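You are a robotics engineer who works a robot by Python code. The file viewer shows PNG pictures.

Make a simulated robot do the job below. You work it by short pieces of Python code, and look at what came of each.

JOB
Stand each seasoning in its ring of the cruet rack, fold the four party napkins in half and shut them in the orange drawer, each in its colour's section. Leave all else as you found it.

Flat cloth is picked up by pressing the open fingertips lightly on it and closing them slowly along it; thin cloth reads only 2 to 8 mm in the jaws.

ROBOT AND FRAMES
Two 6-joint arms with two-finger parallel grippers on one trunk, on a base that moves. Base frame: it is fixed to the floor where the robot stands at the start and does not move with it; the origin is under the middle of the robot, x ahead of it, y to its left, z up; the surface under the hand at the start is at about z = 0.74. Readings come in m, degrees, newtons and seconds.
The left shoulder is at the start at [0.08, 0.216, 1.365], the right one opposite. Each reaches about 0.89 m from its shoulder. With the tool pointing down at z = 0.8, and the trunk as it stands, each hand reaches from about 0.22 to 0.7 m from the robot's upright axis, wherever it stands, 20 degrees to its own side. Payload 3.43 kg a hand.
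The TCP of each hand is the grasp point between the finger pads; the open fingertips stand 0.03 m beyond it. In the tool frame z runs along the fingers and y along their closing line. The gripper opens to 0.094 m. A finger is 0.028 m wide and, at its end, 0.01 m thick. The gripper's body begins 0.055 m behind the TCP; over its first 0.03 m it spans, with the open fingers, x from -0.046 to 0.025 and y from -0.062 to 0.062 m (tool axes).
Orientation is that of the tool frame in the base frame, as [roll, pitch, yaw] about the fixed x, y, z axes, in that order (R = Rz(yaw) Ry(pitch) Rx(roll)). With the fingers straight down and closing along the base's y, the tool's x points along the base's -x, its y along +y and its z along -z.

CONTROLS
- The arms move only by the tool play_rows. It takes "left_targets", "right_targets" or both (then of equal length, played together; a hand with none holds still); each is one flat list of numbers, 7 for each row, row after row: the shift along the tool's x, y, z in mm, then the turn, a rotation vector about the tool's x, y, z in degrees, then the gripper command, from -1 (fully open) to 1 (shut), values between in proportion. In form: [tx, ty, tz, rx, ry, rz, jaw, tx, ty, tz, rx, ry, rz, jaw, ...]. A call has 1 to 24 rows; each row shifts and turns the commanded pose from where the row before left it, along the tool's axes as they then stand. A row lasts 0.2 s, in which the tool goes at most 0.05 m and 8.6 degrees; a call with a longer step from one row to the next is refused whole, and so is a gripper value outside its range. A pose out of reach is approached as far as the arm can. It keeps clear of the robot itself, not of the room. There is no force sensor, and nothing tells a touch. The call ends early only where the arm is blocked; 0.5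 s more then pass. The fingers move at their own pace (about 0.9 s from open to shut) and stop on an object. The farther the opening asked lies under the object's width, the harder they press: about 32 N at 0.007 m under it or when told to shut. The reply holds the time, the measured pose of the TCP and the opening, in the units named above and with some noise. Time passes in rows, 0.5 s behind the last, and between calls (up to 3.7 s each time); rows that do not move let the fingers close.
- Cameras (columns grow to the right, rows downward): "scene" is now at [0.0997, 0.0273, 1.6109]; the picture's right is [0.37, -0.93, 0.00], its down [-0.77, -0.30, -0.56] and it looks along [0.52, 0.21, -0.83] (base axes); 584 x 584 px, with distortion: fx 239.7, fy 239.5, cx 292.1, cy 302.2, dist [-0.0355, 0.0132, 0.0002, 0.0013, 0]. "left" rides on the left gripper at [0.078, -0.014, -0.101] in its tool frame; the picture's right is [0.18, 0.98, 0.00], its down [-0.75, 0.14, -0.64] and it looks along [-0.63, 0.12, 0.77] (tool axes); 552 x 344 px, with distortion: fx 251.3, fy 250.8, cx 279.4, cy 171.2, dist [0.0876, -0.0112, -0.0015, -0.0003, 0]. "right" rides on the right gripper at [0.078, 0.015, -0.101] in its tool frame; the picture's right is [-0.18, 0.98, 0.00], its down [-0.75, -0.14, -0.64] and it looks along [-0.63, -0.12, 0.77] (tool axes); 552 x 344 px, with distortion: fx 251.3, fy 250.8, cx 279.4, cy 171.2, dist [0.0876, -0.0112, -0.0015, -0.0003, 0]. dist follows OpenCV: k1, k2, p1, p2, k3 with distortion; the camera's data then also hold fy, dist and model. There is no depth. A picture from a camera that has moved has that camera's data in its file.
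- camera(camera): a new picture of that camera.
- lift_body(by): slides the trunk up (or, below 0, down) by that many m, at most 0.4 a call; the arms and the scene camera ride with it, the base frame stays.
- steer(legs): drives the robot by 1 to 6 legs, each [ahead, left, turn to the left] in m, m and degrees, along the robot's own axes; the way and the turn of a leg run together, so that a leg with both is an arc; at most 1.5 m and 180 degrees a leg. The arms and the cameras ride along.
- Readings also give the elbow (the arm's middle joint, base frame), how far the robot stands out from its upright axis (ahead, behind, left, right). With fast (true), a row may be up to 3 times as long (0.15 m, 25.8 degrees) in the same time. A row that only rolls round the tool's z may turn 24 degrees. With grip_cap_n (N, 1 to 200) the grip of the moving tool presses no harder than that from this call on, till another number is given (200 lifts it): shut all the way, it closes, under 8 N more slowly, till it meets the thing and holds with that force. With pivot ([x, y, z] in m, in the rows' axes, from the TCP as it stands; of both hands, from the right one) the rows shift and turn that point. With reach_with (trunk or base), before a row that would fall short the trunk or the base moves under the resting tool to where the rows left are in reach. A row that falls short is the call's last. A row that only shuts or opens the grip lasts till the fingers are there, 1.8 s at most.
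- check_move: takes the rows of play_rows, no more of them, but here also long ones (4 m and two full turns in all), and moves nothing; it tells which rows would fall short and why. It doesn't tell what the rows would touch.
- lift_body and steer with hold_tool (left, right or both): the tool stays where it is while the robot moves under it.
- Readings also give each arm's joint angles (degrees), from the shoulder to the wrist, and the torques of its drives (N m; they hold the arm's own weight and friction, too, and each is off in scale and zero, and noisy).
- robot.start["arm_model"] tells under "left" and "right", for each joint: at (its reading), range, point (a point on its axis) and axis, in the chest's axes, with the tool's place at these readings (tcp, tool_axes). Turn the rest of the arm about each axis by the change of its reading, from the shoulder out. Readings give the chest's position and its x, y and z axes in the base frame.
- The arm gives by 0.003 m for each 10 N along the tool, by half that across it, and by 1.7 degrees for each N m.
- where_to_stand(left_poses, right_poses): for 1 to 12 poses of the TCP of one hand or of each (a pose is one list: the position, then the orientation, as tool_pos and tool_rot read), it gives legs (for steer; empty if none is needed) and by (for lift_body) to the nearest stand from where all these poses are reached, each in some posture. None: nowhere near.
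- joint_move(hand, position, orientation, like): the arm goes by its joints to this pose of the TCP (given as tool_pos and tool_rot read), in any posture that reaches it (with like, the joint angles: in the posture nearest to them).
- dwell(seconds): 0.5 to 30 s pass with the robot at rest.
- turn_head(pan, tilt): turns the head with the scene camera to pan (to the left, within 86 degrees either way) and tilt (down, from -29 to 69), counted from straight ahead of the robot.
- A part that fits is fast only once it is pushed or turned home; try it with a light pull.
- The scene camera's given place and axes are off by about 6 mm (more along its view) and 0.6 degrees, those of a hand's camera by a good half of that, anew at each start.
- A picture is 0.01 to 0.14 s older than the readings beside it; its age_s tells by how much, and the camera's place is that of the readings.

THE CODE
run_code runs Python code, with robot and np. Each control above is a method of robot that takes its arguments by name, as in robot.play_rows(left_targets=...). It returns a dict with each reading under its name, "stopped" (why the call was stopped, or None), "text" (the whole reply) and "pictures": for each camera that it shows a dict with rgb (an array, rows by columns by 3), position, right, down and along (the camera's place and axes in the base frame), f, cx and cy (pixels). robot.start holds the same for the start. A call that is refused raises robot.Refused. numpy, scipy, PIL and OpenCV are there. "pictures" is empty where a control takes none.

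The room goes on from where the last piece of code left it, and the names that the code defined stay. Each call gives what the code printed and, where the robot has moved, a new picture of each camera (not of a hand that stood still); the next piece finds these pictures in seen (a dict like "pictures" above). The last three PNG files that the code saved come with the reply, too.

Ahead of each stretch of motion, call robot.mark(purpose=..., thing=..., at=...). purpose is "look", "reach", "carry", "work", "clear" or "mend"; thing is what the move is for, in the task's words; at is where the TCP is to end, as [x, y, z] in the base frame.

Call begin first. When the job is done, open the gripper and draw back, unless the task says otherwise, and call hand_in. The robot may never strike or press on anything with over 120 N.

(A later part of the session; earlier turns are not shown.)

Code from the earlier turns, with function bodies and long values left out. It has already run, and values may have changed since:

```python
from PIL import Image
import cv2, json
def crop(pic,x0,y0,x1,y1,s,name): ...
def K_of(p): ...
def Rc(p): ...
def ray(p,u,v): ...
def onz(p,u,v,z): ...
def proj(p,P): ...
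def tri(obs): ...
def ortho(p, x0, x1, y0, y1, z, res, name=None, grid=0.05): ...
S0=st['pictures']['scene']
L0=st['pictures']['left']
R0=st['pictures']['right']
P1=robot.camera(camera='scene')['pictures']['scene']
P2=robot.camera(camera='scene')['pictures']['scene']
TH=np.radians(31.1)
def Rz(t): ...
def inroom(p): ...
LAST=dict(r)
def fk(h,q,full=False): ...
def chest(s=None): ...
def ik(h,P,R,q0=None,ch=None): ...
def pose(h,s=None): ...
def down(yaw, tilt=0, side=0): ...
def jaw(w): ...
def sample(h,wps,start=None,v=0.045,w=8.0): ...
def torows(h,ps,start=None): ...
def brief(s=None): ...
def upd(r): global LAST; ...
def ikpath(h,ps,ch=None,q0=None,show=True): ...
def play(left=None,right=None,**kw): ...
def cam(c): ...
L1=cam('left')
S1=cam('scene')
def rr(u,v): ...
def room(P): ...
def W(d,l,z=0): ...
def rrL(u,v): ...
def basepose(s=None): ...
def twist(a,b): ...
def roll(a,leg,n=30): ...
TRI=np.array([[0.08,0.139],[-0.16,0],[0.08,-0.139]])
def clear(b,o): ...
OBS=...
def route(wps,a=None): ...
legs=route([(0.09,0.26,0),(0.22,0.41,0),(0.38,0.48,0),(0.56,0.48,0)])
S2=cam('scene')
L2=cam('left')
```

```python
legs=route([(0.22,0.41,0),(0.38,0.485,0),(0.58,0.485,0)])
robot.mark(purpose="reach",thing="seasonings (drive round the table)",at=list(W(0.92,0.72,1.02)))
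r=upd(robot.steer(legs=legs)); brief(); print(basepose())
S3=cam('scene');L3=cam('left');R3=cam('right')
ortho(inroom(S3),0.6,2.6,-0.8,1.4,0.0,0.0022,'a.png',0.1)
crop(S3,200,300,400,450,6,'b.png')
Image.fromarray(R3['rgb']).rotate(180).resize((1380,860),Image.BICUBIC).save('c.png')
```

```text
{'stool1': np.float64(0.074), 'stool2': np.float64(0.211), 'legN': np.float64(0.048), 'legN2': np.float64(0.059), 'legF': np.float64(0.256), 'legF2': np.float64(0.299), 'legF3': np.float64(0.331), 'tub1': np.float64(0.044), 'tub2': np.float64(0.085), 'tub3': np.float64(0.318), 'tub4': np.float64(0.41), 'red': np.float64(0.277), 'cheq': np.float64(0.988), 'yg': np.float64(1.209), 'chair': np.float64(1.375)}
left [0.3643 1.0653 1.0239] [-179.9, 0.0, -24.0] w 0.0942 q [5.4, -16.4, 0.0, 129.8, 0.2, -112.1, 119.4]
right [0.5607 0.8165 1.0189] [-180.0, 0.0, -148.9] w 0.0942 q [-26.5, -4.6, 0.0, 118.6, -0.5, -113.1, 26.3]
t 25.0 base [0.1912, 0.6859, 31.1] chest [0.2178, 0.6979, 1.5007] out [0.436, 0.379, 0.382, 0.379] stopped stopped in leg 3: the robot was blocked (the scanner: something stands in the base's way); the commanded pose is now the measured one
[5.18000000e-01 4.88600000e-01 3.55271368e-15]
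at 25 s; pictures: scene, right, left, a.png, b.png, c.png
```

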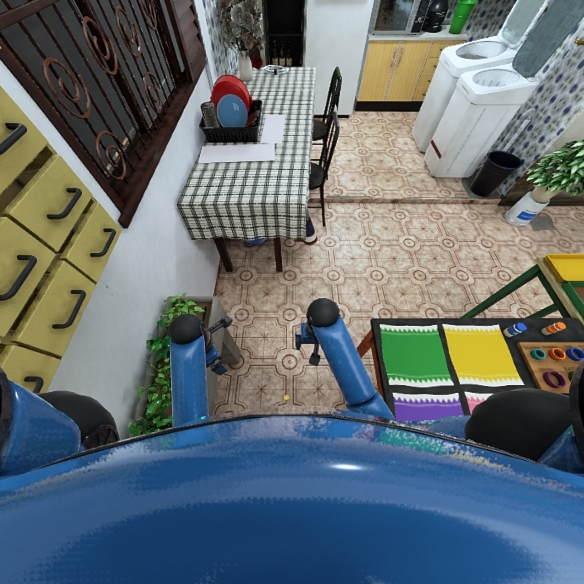

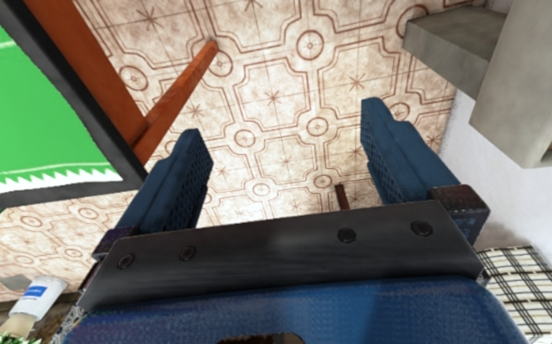

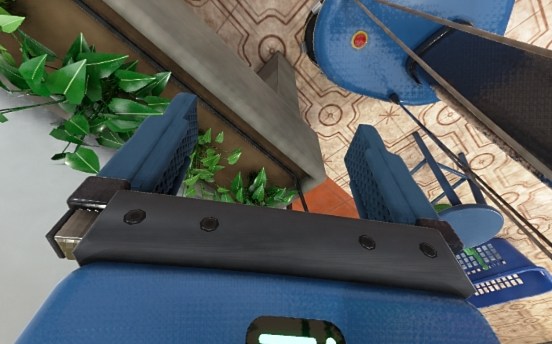

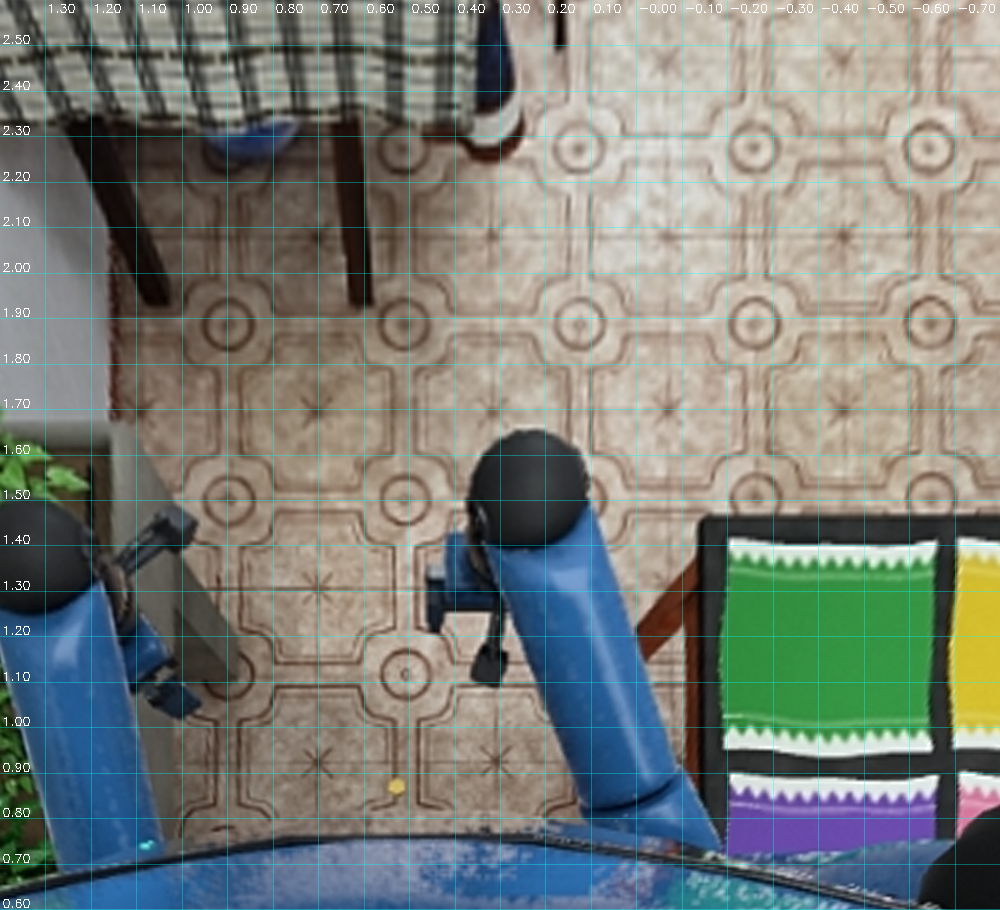

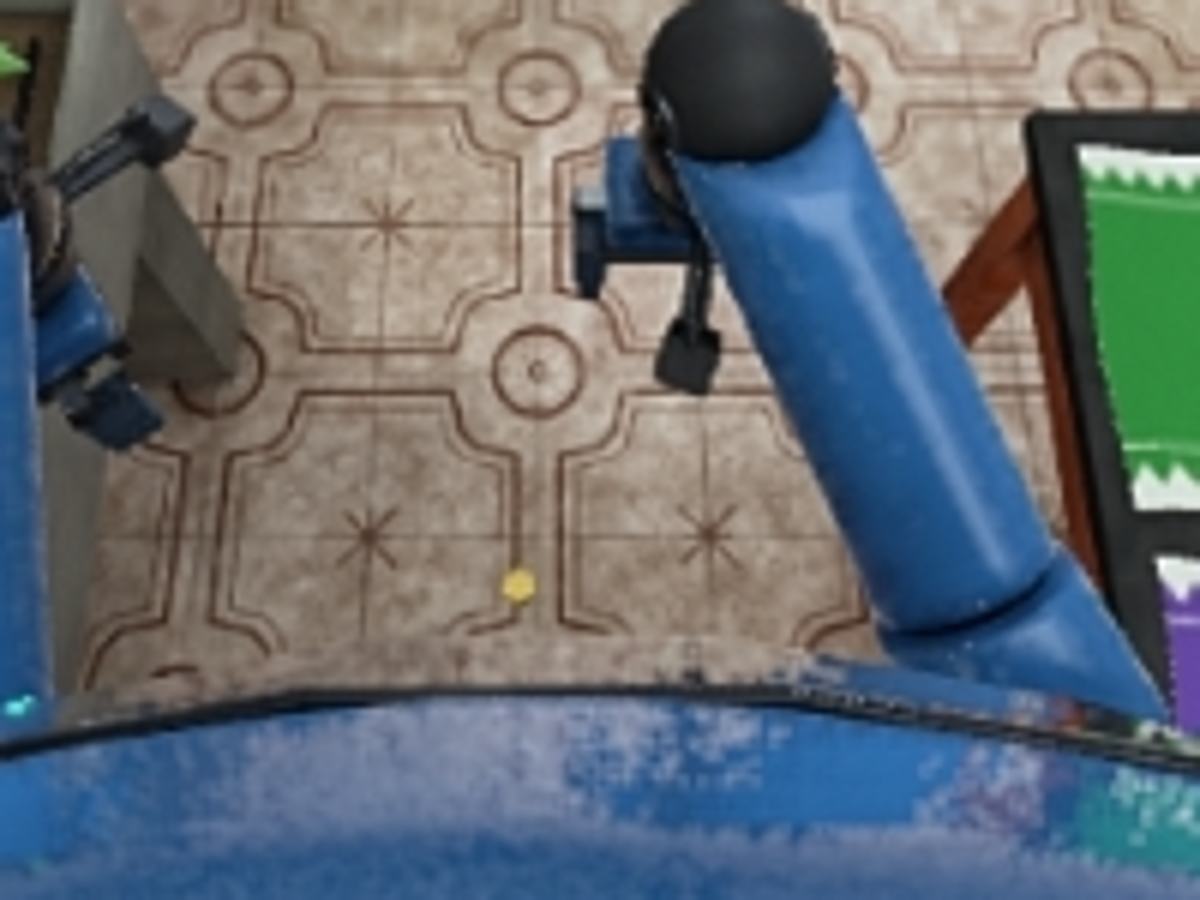

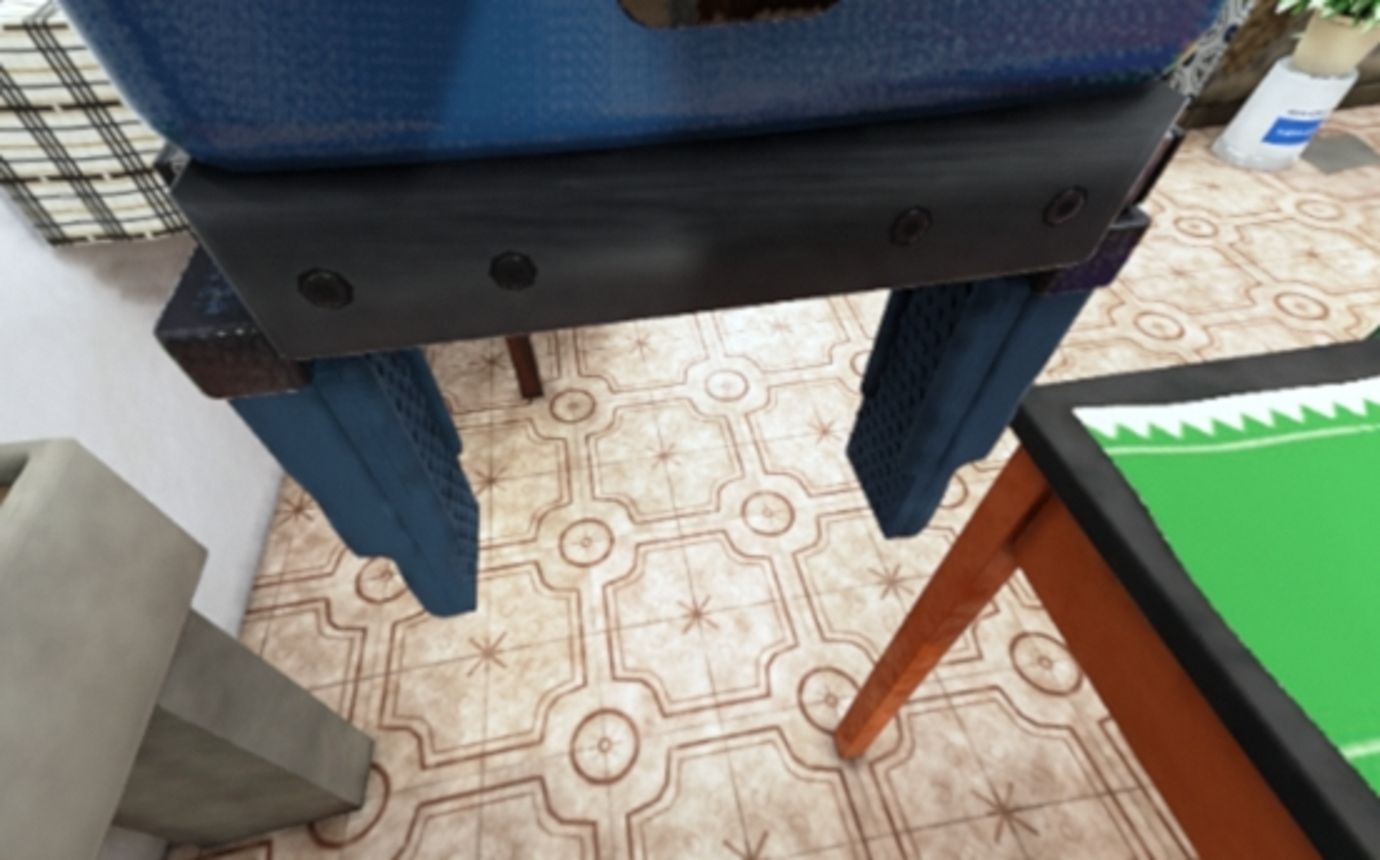

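```python
print(r['text'])
X,res=tri([(S0,188,344.5),(L0,480,28.5),(L1,567/4-.4,40+262/4-.4),(S1,60+717/5-.4,200+753/5-.4),(S3,200+518/6-.4,300+586/6-.4)])
print(room(X),res)
r2=robot.camera(camera='scene'); print(r2['text'][:1200])
def zoom(p,P,hw,s):
    u,v=proj(p,P)[0]; 
    return np.array(Image.fromarray(p['rgb']).crop((int(u)-hw,int(v)-hw,int(u)+hw,int(v)+hw)).resize((2*hw*s,2*hw*s),Image.BICUBIC))
Image.fromarray(np.vstack([np.hstack([zoom(p,X,30,7) for p in (S0,S2,S3)]),np.hstack([zoom(p,X,30,7) for p in (L0,L1,seen['scene'])])])).save('a.png')
Image.fromarray(L3['rgb']).rotate(180).resize((1380,860),Image.BICUBIC).save('b.png')
```

```text
t: 25.0
left_tool_pos: [0.3643, 1.0653, 1.0239]
left_tool_rot: [-179.9, 0.0, -24.0]
left_gripper_width: 0.0942
left_joint angles: [5.4, -16.4, 0.0, 129.8, 0.2, -112.1, 119.4]
left_joint torques: [-0.17, 3.66, -0.53, 6.87, 0.08, 0.03, -0.06]
left_elbow: [0.0935, 0.8705, 1.1465]
right_tool_pos: [0.5607, 0.8165, 1.0189]
right_tool_rot: [-180.0, 0.0, -148.9]
right_gripper_width: 0.0942
right_joint angles: [-26.5, -4.6, 0.0, 118.6, -0.5, -113.1, 26.3]
right_joint torques: [-0.44, 6.75, -0.52, 5.97, 0.05, 0.09, 0.0]
right_elbow: [0.3763, 0.5484, 1.1424]
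trunk travel left (down, up): [-0.836, 0.004]
robot x, y, heading: [0.1912, 0.6859, 31.1]
stands out: [0.436, 0.379, 0.382, 0.379]
chest position: [0.2178, 0.6979, 1.5007]
chest axes: [[0.8559, 0.5168, -0.0195], [-0.5169, 0.8561, 0.0002], [0.0168, 0.0099, 0.9998]]
head pan, tilt: [0.0, 60.0]
stopped in leg 3: the robot was blocked (the scanner: something stands in the base's way); the commanded pose is now the measured one
[0.8501 0.5276 0.1705] [array([ 1.2, -0.4]), array([ 4.2, -2.6]), array([-0.1,  0.1]), array([0.8, 0.1]), array([-0.5, -0.3])]
taken
at 25 s; pictures: a.png, b.png
```

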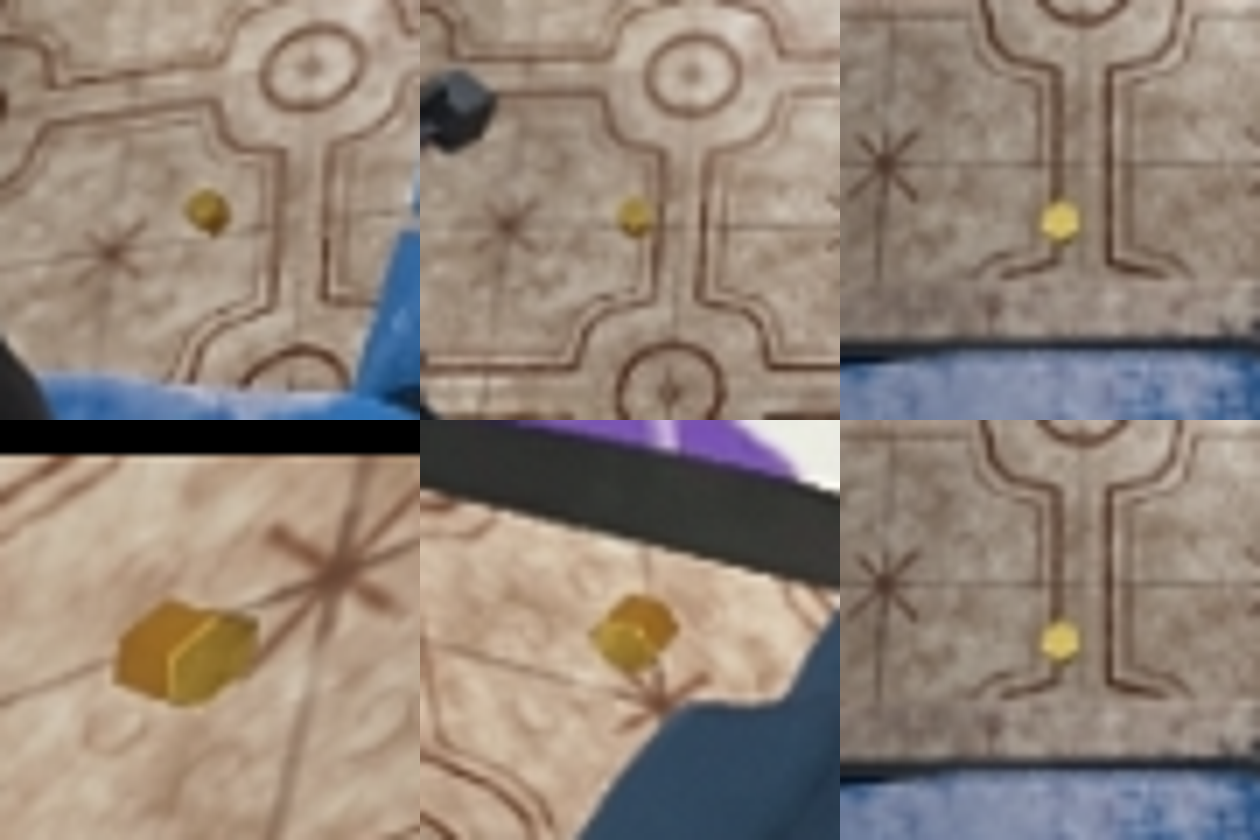

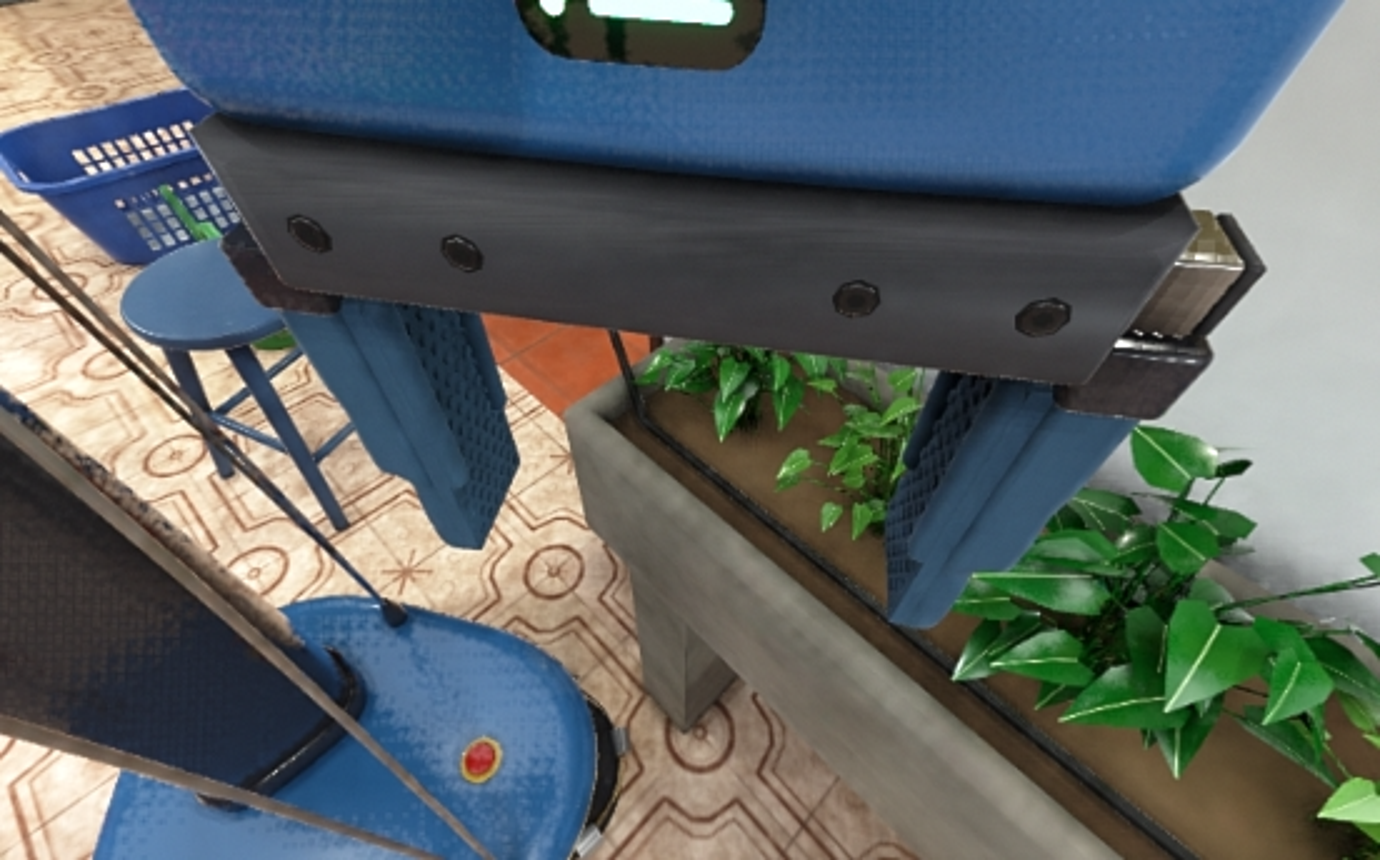

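```python
r=upd(robot.dwell(seconds=1.0)); print(r['text']); print(basepose(),room(LAST['chest position']))
```

```text
t: 26.0
left_tool_pos: [0.3641, 1.0653, 1.0239]
left_tool_rot: [-179.9, 0.0, -24.0]
left_gripper_width: 0.0942
left_joint angles: [5.5, -16.4, 0.0, 129.8, 0.2, -112.1, 119.4]
left_joint torques: [-0.14, 3.64, -0.45, 6.61, 0.07, 0.05, -0.05]
left_elbow: [0.0935, 0.8705, 1.1465]
right_tool_pos: [0.5606, 0.8165, 1.0189]
right_tool_rot: [-180.0, 0.0, -148.9]
right_gripper_width: 0.0942
right_joint angles: [-26.5, -4.6, 0.0, 118.6, -0.5, -113.1, 26.3]
right_joint torques: [-0.35, 7.22, -0.48, 6.0, 0.05, 0.08, -0.01]
right_elbow: [0.3763, 0.5484, 1.1424]
trunk travel left (down, up): [-0.836, 0.004]
robot x, y, heading: [0.1912, 0.6859, 31.1]
stands out: [0.435, 0.379, 0.382, 0.379]
chest position: [0.2177, 0.6978, 1.5007]
chest axes: [[0.8559, 0.5168, -0.0194], [-0.5169, 0.8561, 0.0002], [0.0167, 0.0099, 0.9998]]
head pan, tilt: [0.0, 60.0]
[5.18000000e-01 4.88600000e-01 3.55271368e-15] [0.5468 0.4851 1.5007]
at 26 s; pictures: scene
```

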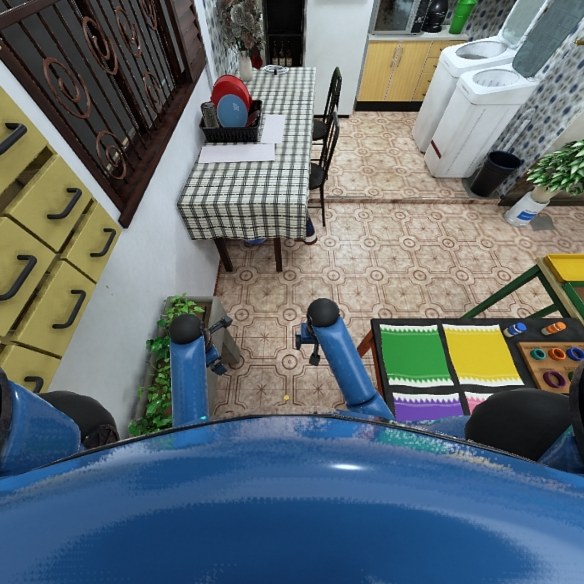

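```python
OBS['nut']=(0.835,0.528)
legs=route([(0.54,0.44,0),(0.66,0.44,0)])
robot.mark(purpose="mend",thing="seasonings (drive round the table)",at=list(W(1.0,0.68,1.02)))
r=upd(robot.steer(legs=legs)); brief(); print(basepose(),room(LAST['chest position']),LAST['chest axes'])
```

```text
{'stool1': np.float64(0.26), 'stool2': np.float64(0.518), 'legN': np.float64(0.057), 'legN2': np.float64(0.033), 'legF': np.float64(0.164), 'legF2': np.float64(0.207), 'legF3': np.float64(0.239), 'tub1': np.float64(0.04), 'tub2': np.float64(0.096), 'tub3': np.float64(0.273), 'tub4': np.float64(0.357), 'red': np.float64(0.457), 'cheq': np.float64(0.908), 'yg': np.float64(1.127), 'chair': np.float64(1.291), 'nut': np.float64(-0.077)}
left [0.364  1.0631 1.0257] [-179.9, 0.0, -24.0] w 0.0942 q [5.3, -16.2, 0.0, 130.2, 0.2, -112.7, 119.6]
right [0.5625 0.8163 1.0221] [179.9, 0.0, -148.9] w 0.0942 q [-26.0, -4.6, 0.0, 118.9, -0.5, -113.4, 25.9]
t 28.5 base [0.1914, 0.6858, 31.2] chest [0.2196, 0.6981, 1.5] out [0.437, 0.379, 0.382, 0.38] stopped stopped in leg 1: the robot was blocked (the scanner: something stands in the base's way); the commanded pose is now the measured one
[0.5181 0.4884 0.1   ] [0.5486 0.4843 1.5   ] [[0.8555, 0.5175, -0.0197], [-0.5175, 0.8557, 0.0008], [0.0172, 0.0095, 0.9998]]
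at 29 s; pictures: scene, left
```

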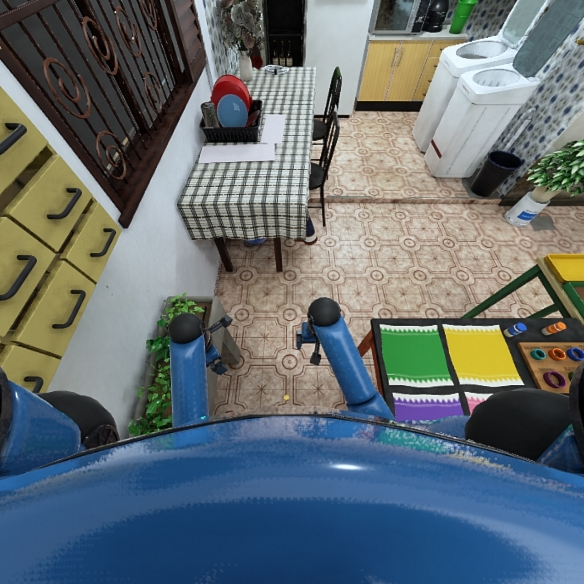

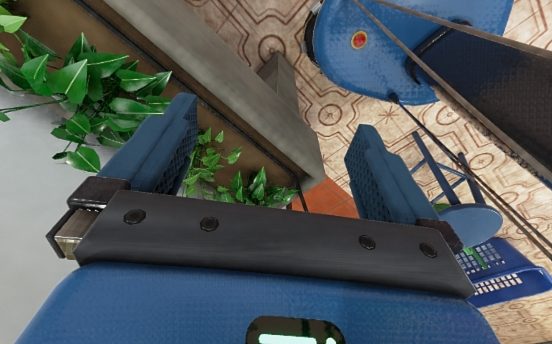

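```python
def plane(p,O,U,V,nu,nv,res):
    i,j=np.meshgrid(np.arange(nu),np.arange(nv)); P=np.array(O)[None]+res*(i.ravel()[:,None]*np.array(U)[None]+j.ravel()[:,None]*np.array(V)[None])
    uv=proj(p,P).reshape(nv,nu,2).astype(np.float32)
    front=((P-p['position'])@p['along']).reshape(nv,nu)>0.02
    q=((P-p['position'])@Rc(p)); ok=front&((np.hypot(q[:,0],q[:,1])/np.maximum(q[:,2],1e-6)).reshape(nv,nu)<1.9)
    im=cv2.remap(np.ascontiguousarray(p['rgb']),uv[...,0],uv[...,1],cv2.INTER_CUBIC); im[~ok]=0; return im
a=plane(inroom(R0),[0.495,0.2,0.82],[0,-1,0],[0,0,-1],1050,330,0.001)
b=plane(inroom(R3),[1.2,0.105,0.82],[-1,0,0],[0,0,-1],1050,330,0.001)
Image.fromarray(np.vstack([a,b])).save('a.png')
crop(S1,460,240,584,430,6,'b.png')
crop(P1,0,80,330,330,4,'c.png')
print(room(onz(S1,541,381,0)),room(onz(S1,500,358,0)),room(onz(S1,576,331,0.79)))
```

```text
[ 0.4177 -1.8995  0.    ] [ 0.6182 -1.7042  0.    ] [ 0.4695 -1.3739  0.79  ]
at 29 s; pictures: a.png, b.png, c.png
```

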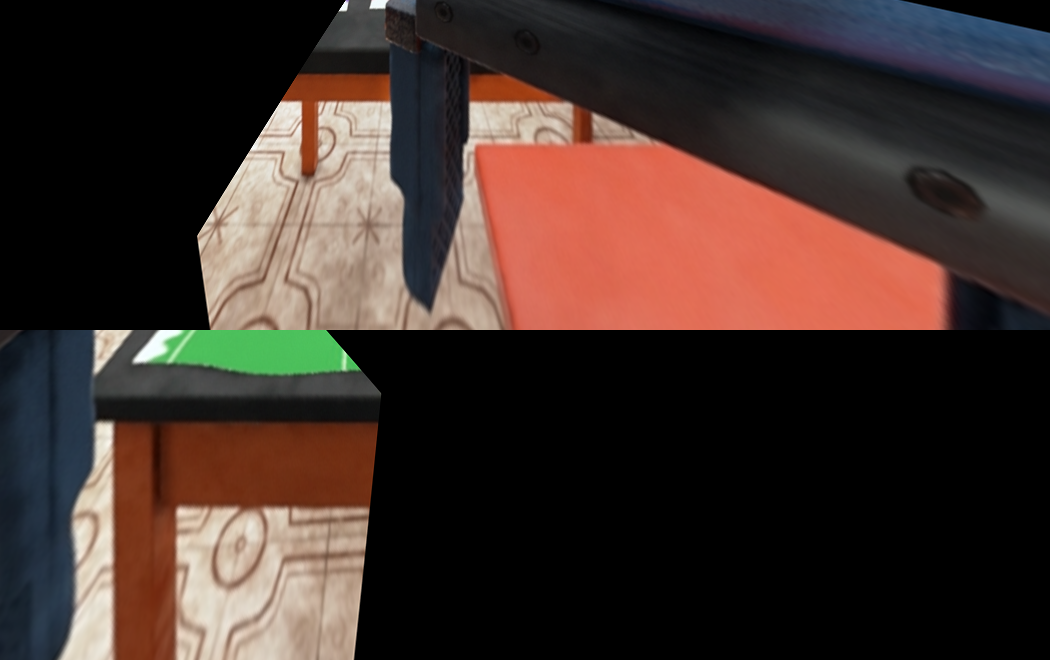

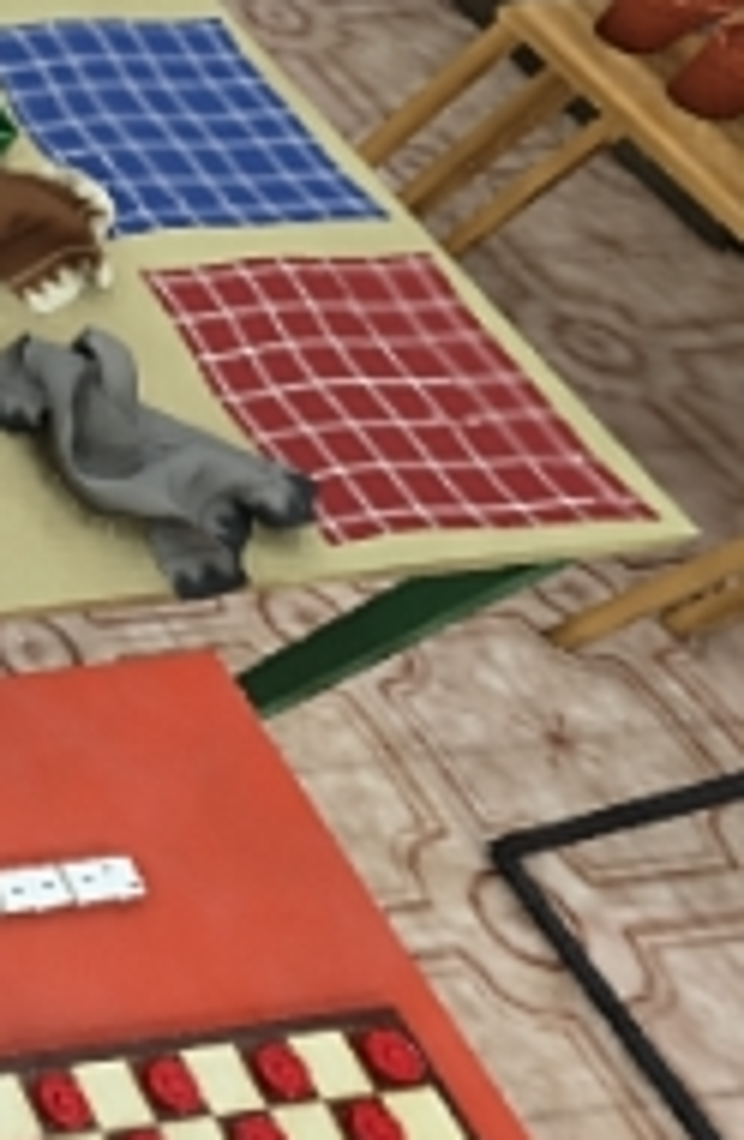

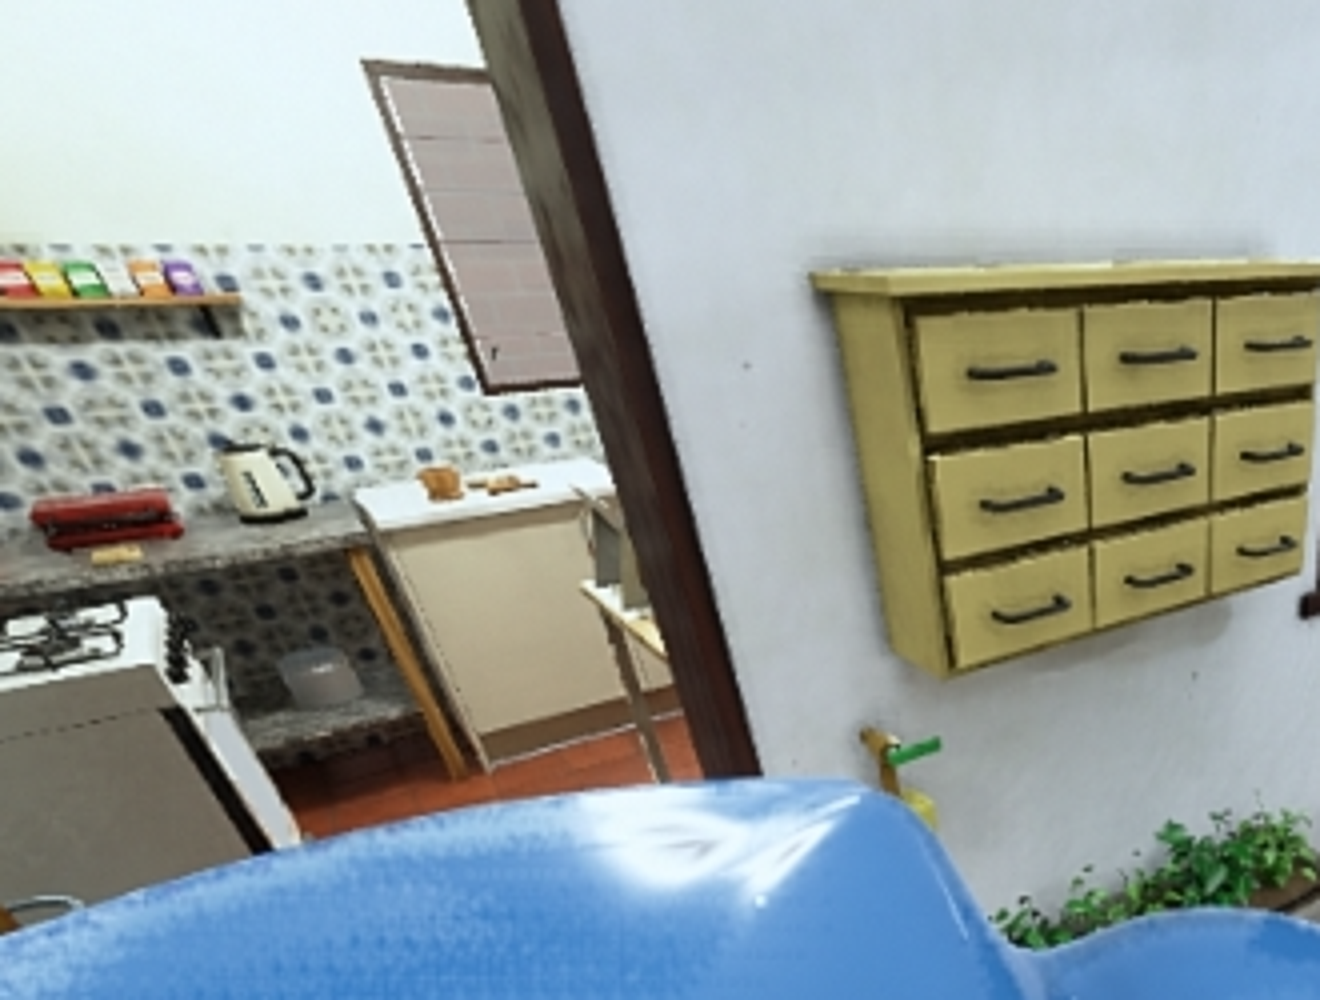

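```python
legs=route([(0.46,0.475,0),(0.47,0.45,0),(0.62,0.45,0)])
robot.mark(purpose="mend",thing="seasonings (drive round the table)",at=list(W(0.96,0.69,1.02)))
r=upd(robot.steer(legs=legs)); brief(); print(basepose(),room(LAST['chest position']),LAST['chest axes'])
```

```text
{'stool1': np.float64(0.211), 'stool2': np.float64(0.461), 'legN': np.float64(0.034), 'legN2': np.float64(0.025), 'legF': np.float64(0.203), 'legF2': np.float64(0.247), 'legF3': np.float64(0.278), 'tub1': np.float64(0.04), 'tub2': np.float64(0.098), 'tub3': np.float64(0.3), 'tub4': np.float64(0.387), 'red': np.float64(0.443), 'cheq': np.float64(0.948), 'yg': np.float64(1.158), 'chair': np.float64(1.332), 'nut': np.float64(-0.037)}
left [0.3903 1.0351 1.0292] [-179.9, 0.0, -24.1] w 0.0942 q [5.2, -16.3, 0.0, 131.0, 0.2, -113.4, 119.7]
right [0.5893 0.7827 1.024 ] [179.9, -0.1, -149.0] w 0.0942 q [-25.7, -4.9, 0.0, 119.9, -0.5, -114.0, 25.6]
t 33.4 base [0.2163, 0.6551, 31.2] chest [0.2449, 0.6695, 1.4999] out [0.436, 0.384, 0.366, 0.379] stopped stopped in leg 3: the robot was blocked (the scanner: something stands in the base's way); the commanded pose is now the measured one
[0.5236 0.4492 0.1   ] [0.5555 0.4468 1.4999] [[0.8566, 0.5155, -0.021], [-0.5156, 0.8568, 0.0002], [0.0181, 0.0107, 0.9998]]
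at 33 s; pictures: scene, right, left
```

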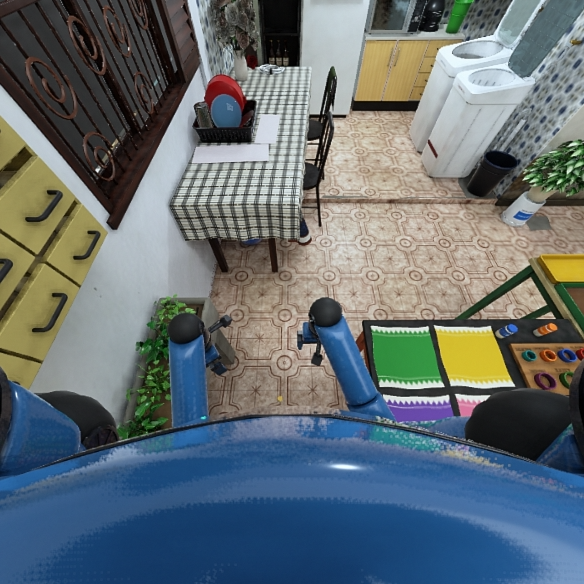

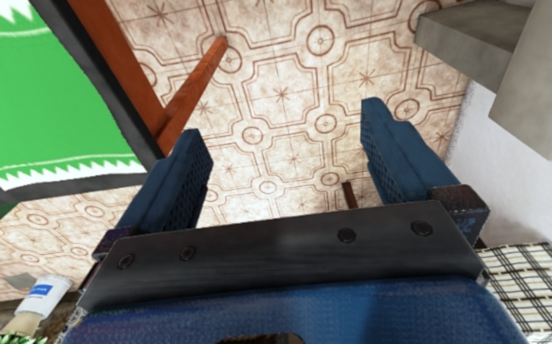

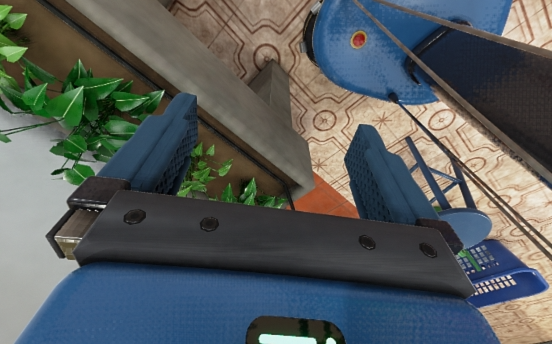

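```python
S4=seen['scene']
def zoomg(p,P,hw,s):
    u,v=proj(p,P)[0]; u0,v0=int(u)-hw,int(v)-hw
    im=np.array(Image.fromarray(p['rgb']).crop((u0,v0,u0+2*hw,v0+2*hw)).resize((2*hw*s,2*hw*s),Image.BICUBIC))
    for k in range((u0//10+1)*10,u0+2*hw,10):
        x=int((k-u0+.5)*s); cv2.line(im,(x,0),(x,8),(255,255,0),1); cv2.putText(im,str(k),(x-12,20),0,.35,(255,255,0),1)
    for k in range((v0//10+1)*10,v0+2*hw,10):
        y=int((k-v0+.5)*s); cv2.line(im,(0,y),(8,y),(255,255,0),1); cv2.putText(im,str(k),(10,y+4),0,.35,(255,255,0),1)
    return im
C=W(0.48,-1.33,0.62)
Image.fromarray(np.hstack([zoomg(p,C,50,6) for p in (S1,P2)])).save('a.png')
C=W(0.48,-0.78,0.7)
Image.fromarray(np.vstack([np.hstack([zoomg(p,C,40,7) for p in (S0,P2)]),np.hstack([zoomg(p,C,40,7) for p in (S1,S2)])])).save('b.png')
C=W(1.46,-0.8,0.6)
Image.fromarray(np.vstack([np.hstack([zoomg(p,C,40,7) for p in (S0,S4)]),np.hstack([zoomg(p,C,40,7) for p in (S1,S2)])])).save('c.png')
```

```text
at 33 s; pictures: a.png, b.png, c.png
```

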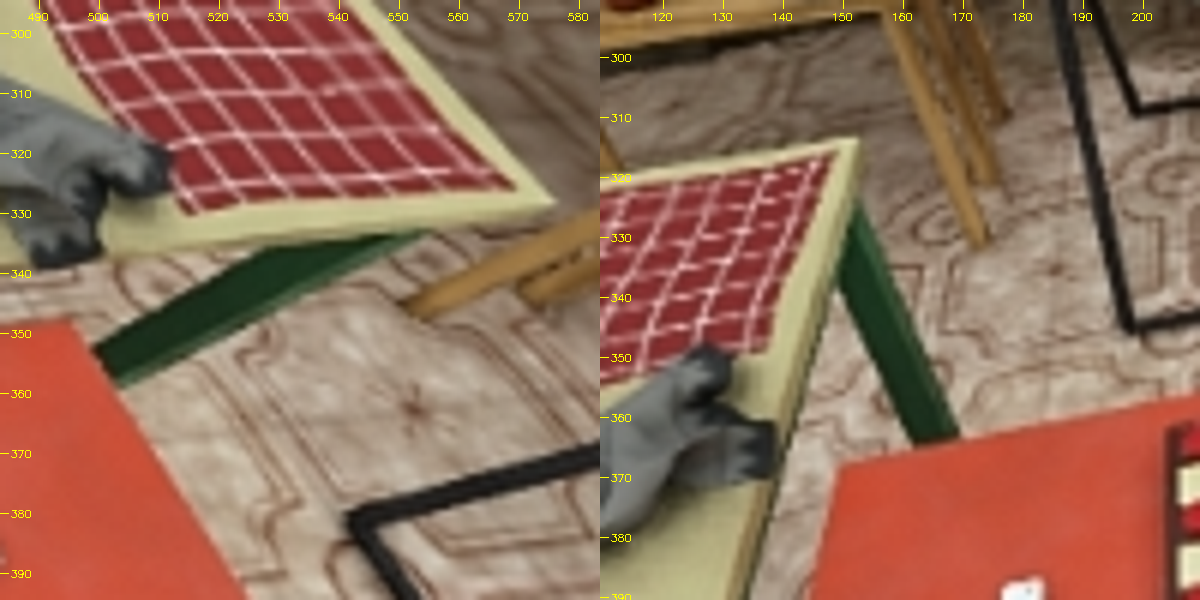

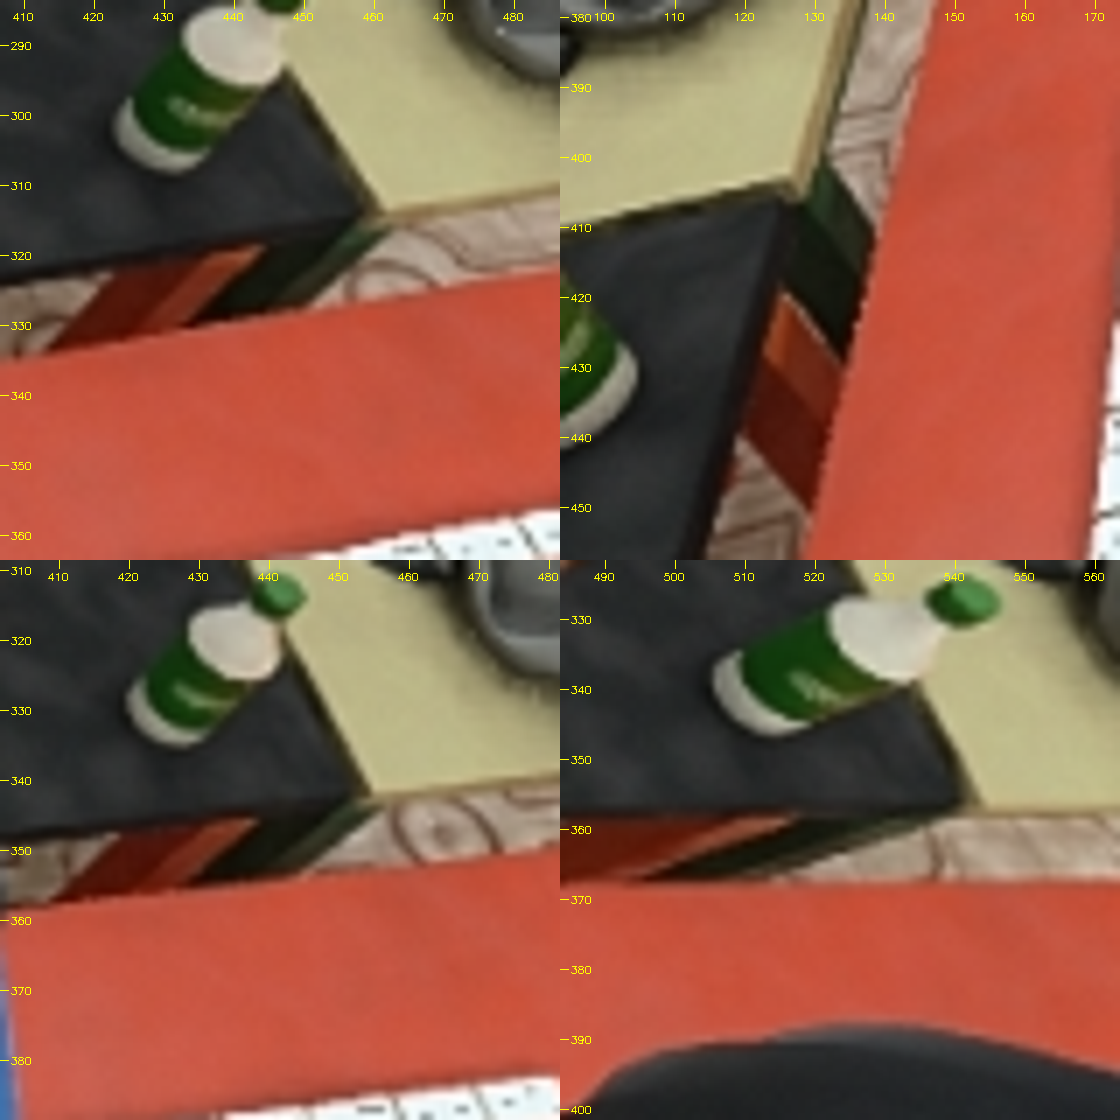

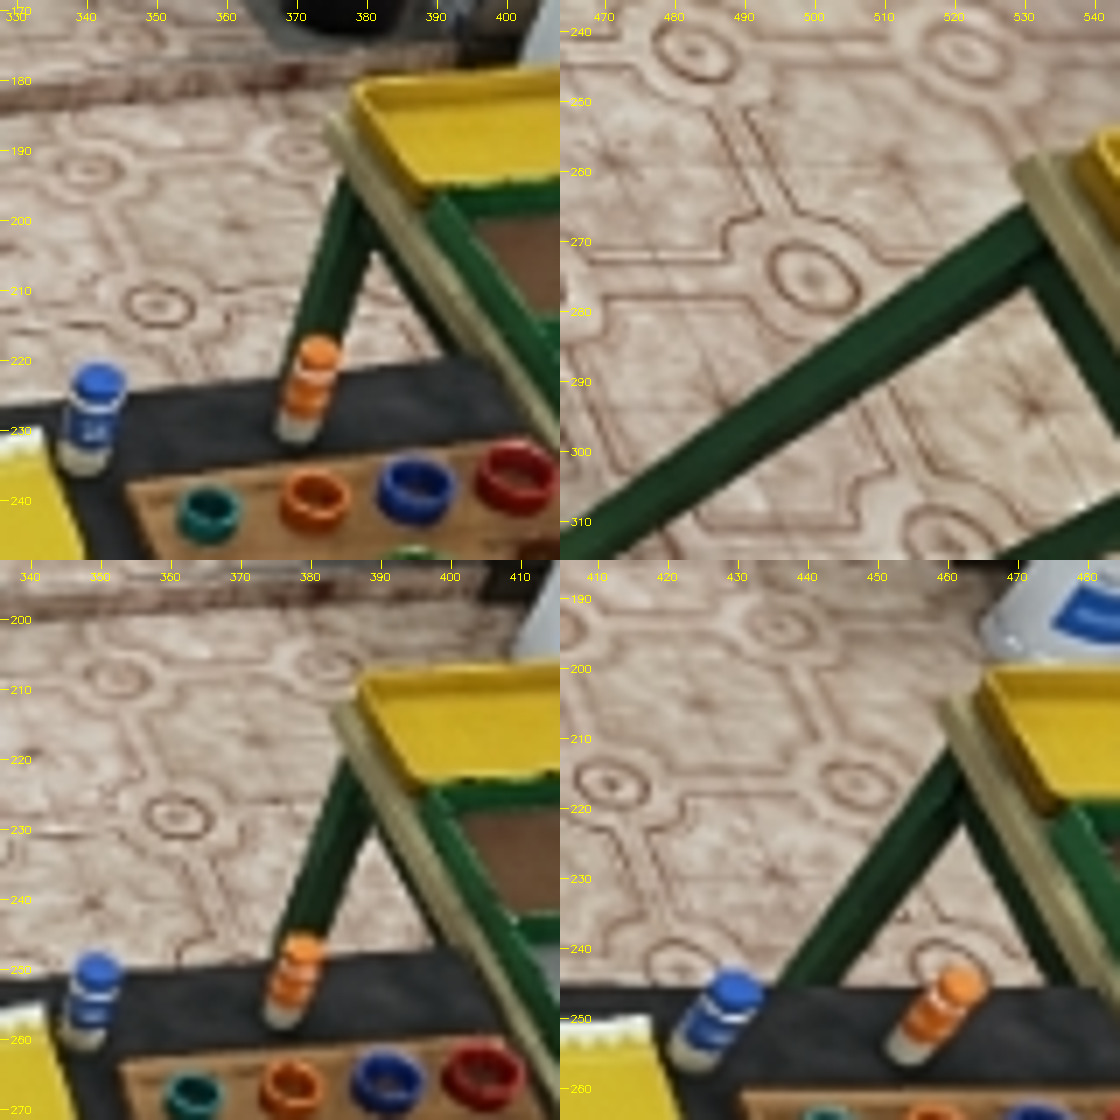

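```python
def T(obs):
    X,res=tri(obs); print(room(X),[list(map(float,x)) for x in res]); return X
T([(S1,575.5,328),(P2,152.3,313.5)])
T([(S0,461,313.7),(P2,126.5,403),(S1,454.5,341.8),(S2,543.5,356.3)])
T([(S0,375.5,184),(S4,530.5,257.5),(S1,384.5,211.5),(S2,459.5,204)])
print('tumbler',room(onz(S1,541.3,381.5,0.012)),room(onz(P2,197.5,346,0.012)),room(onz(S0,546,357,0.012)))
# outer edge of the table leg: vertical planes through the cameras
for z in (0.3,0.5,0.7): print(z,room(onz(S1,503.5,359,z)),room(onz(P2,169.3,363,z)))
for z in (0.7,0.72,0.75): print(z,room(onz(S1,555,333.3,z)),room(onz(P2,152.7,324,z)))
```

```text
[ 0.4841 -1.3874  0.7899] [[0.6, -0.1], [-0.1, 0.3]]
[ 0.4861 -0.8024  0.7739] [[0.1, 0.1], [0.0, 0.5], [0.3, -0.3], [0.1, 0.0]]
[ 1.4549 -0.7933  0.7819] [[-0.4, 1.1], [0.5, -0.5], [-0.6, -0.1], [1.1, -0.5]]
tumbler [ 0.412  -1.8863  0.012 ] [ 0.4146 -1.8957  0.012 ] [ 0.4044 -1.9079  0.012 ]
0.3 [ 0.5207 -1.4349  0.3   ] [ 0.5342 -1.4562  0.3   ]
0.5 [ 0.4628 -1.2404  0.5   ] [ 0.4546 -1.2548  0.5   ]
0.7 [ 0.405 -1.046  0.7  ] [ 0.375  -1.0533  0.7   ]
0.7 [ 0.5031 -1.3864  0.7   ] [ 0.5133 -1.4106  0.7   ]
0.72 [ 0.4954 -1.3604  0.72  ] [ 0.5024 -1.3828  0.72  ]
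0.75 [ 0.4839 -1.3216  0.75  ] [ 0.4861 -1.3412  0.75  ]
at 33 s; pictures: none, as the robot has not moved
```

```python
THD=np.degrees(TH)
def dn(yaw,tilt=0,side=0): return down(yaw+THD,tilt,side)   # yaw in the room's axes
for p,y,t in (((1.23,0.22,1.0),-100,22),((1.25,0.2,1.02),-95,25),((1.22,0.2,0.98),-100,20)):
    ps=sample('right',[dict(p=W(*p),R=dn(y,t))]); ikpath('right',ps)
ps=sample('right',[dict(p=W(1.22,0.2,1.0),R=dn(-100,22))]); Q,E=ikpath('right',ps)
if E.max()<3:
    robot.mark(purpose="look",thing="orange drawer",at=list(W(1.22,0.2,1.0)))
    r=play(right=ps); brief()
    R5=cam('right'); Image.fromarray(R5['rgb']).rotate(180).resize((1380,860),Image.BICUBIC).save('a.png')
```

```text
right rows 13 max err 0.6 at 12 qmin [ -23.   -2.    0.   12.  -22. -113.   30.] qmax [ -6.  59.   0. 117.  -2. -77. 112.] end [ -6.  59.   0.  12. -22. -77. 112.]
right rows 13 max err 3.9 at 12 qmin [ -23.   -2.    0.   12.  -25. -113.   29.] qmax [ -5.  60.   0. 117.  -3. -76. 107.] end [ -5.  60.   0.  12. -25. -76. 107.]
right rows 13 max err 0.0 at 7 qmin [ -23.   -3.    0.   23.  -20. -113.   30.] qmax [ -4.  52.   0. 117.  -2. -79. 108.] end [ -4.  52.   0.  23. -20. -79. 108.]
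right rows 13 max err 0.0 at 6 qmin [ -23.   -2.    0.   32.  -21. -113.   30.] qmax [ -4.  49.   0. 117.  -2. -86. 107.] end [ -4.  49.   0.  32. -21. -86. 107.]
left [0.3905 1.0352 1.029 ] [-179.9, 0.0, -24.1] w 0.0942 q [5.2, -16.3, 0.0, 131.0, 0.2, -113.4, 119.7]
right [0.9237 0.7999 0.9997] [-178.2, 21.3, 116.4] w 0.0942 q [-5.0, 43.0, 0.0, 43.6, -20.8, -91.0, 100.7]
t 37.0 base [0.2163, 0.6551, 31.2] chest [0.2453, 0.6698, 1.4998] out [0.747, 0.384, 0.366, 0.379] stopped None
at 37 s; pictures: scene, right, a.png
```

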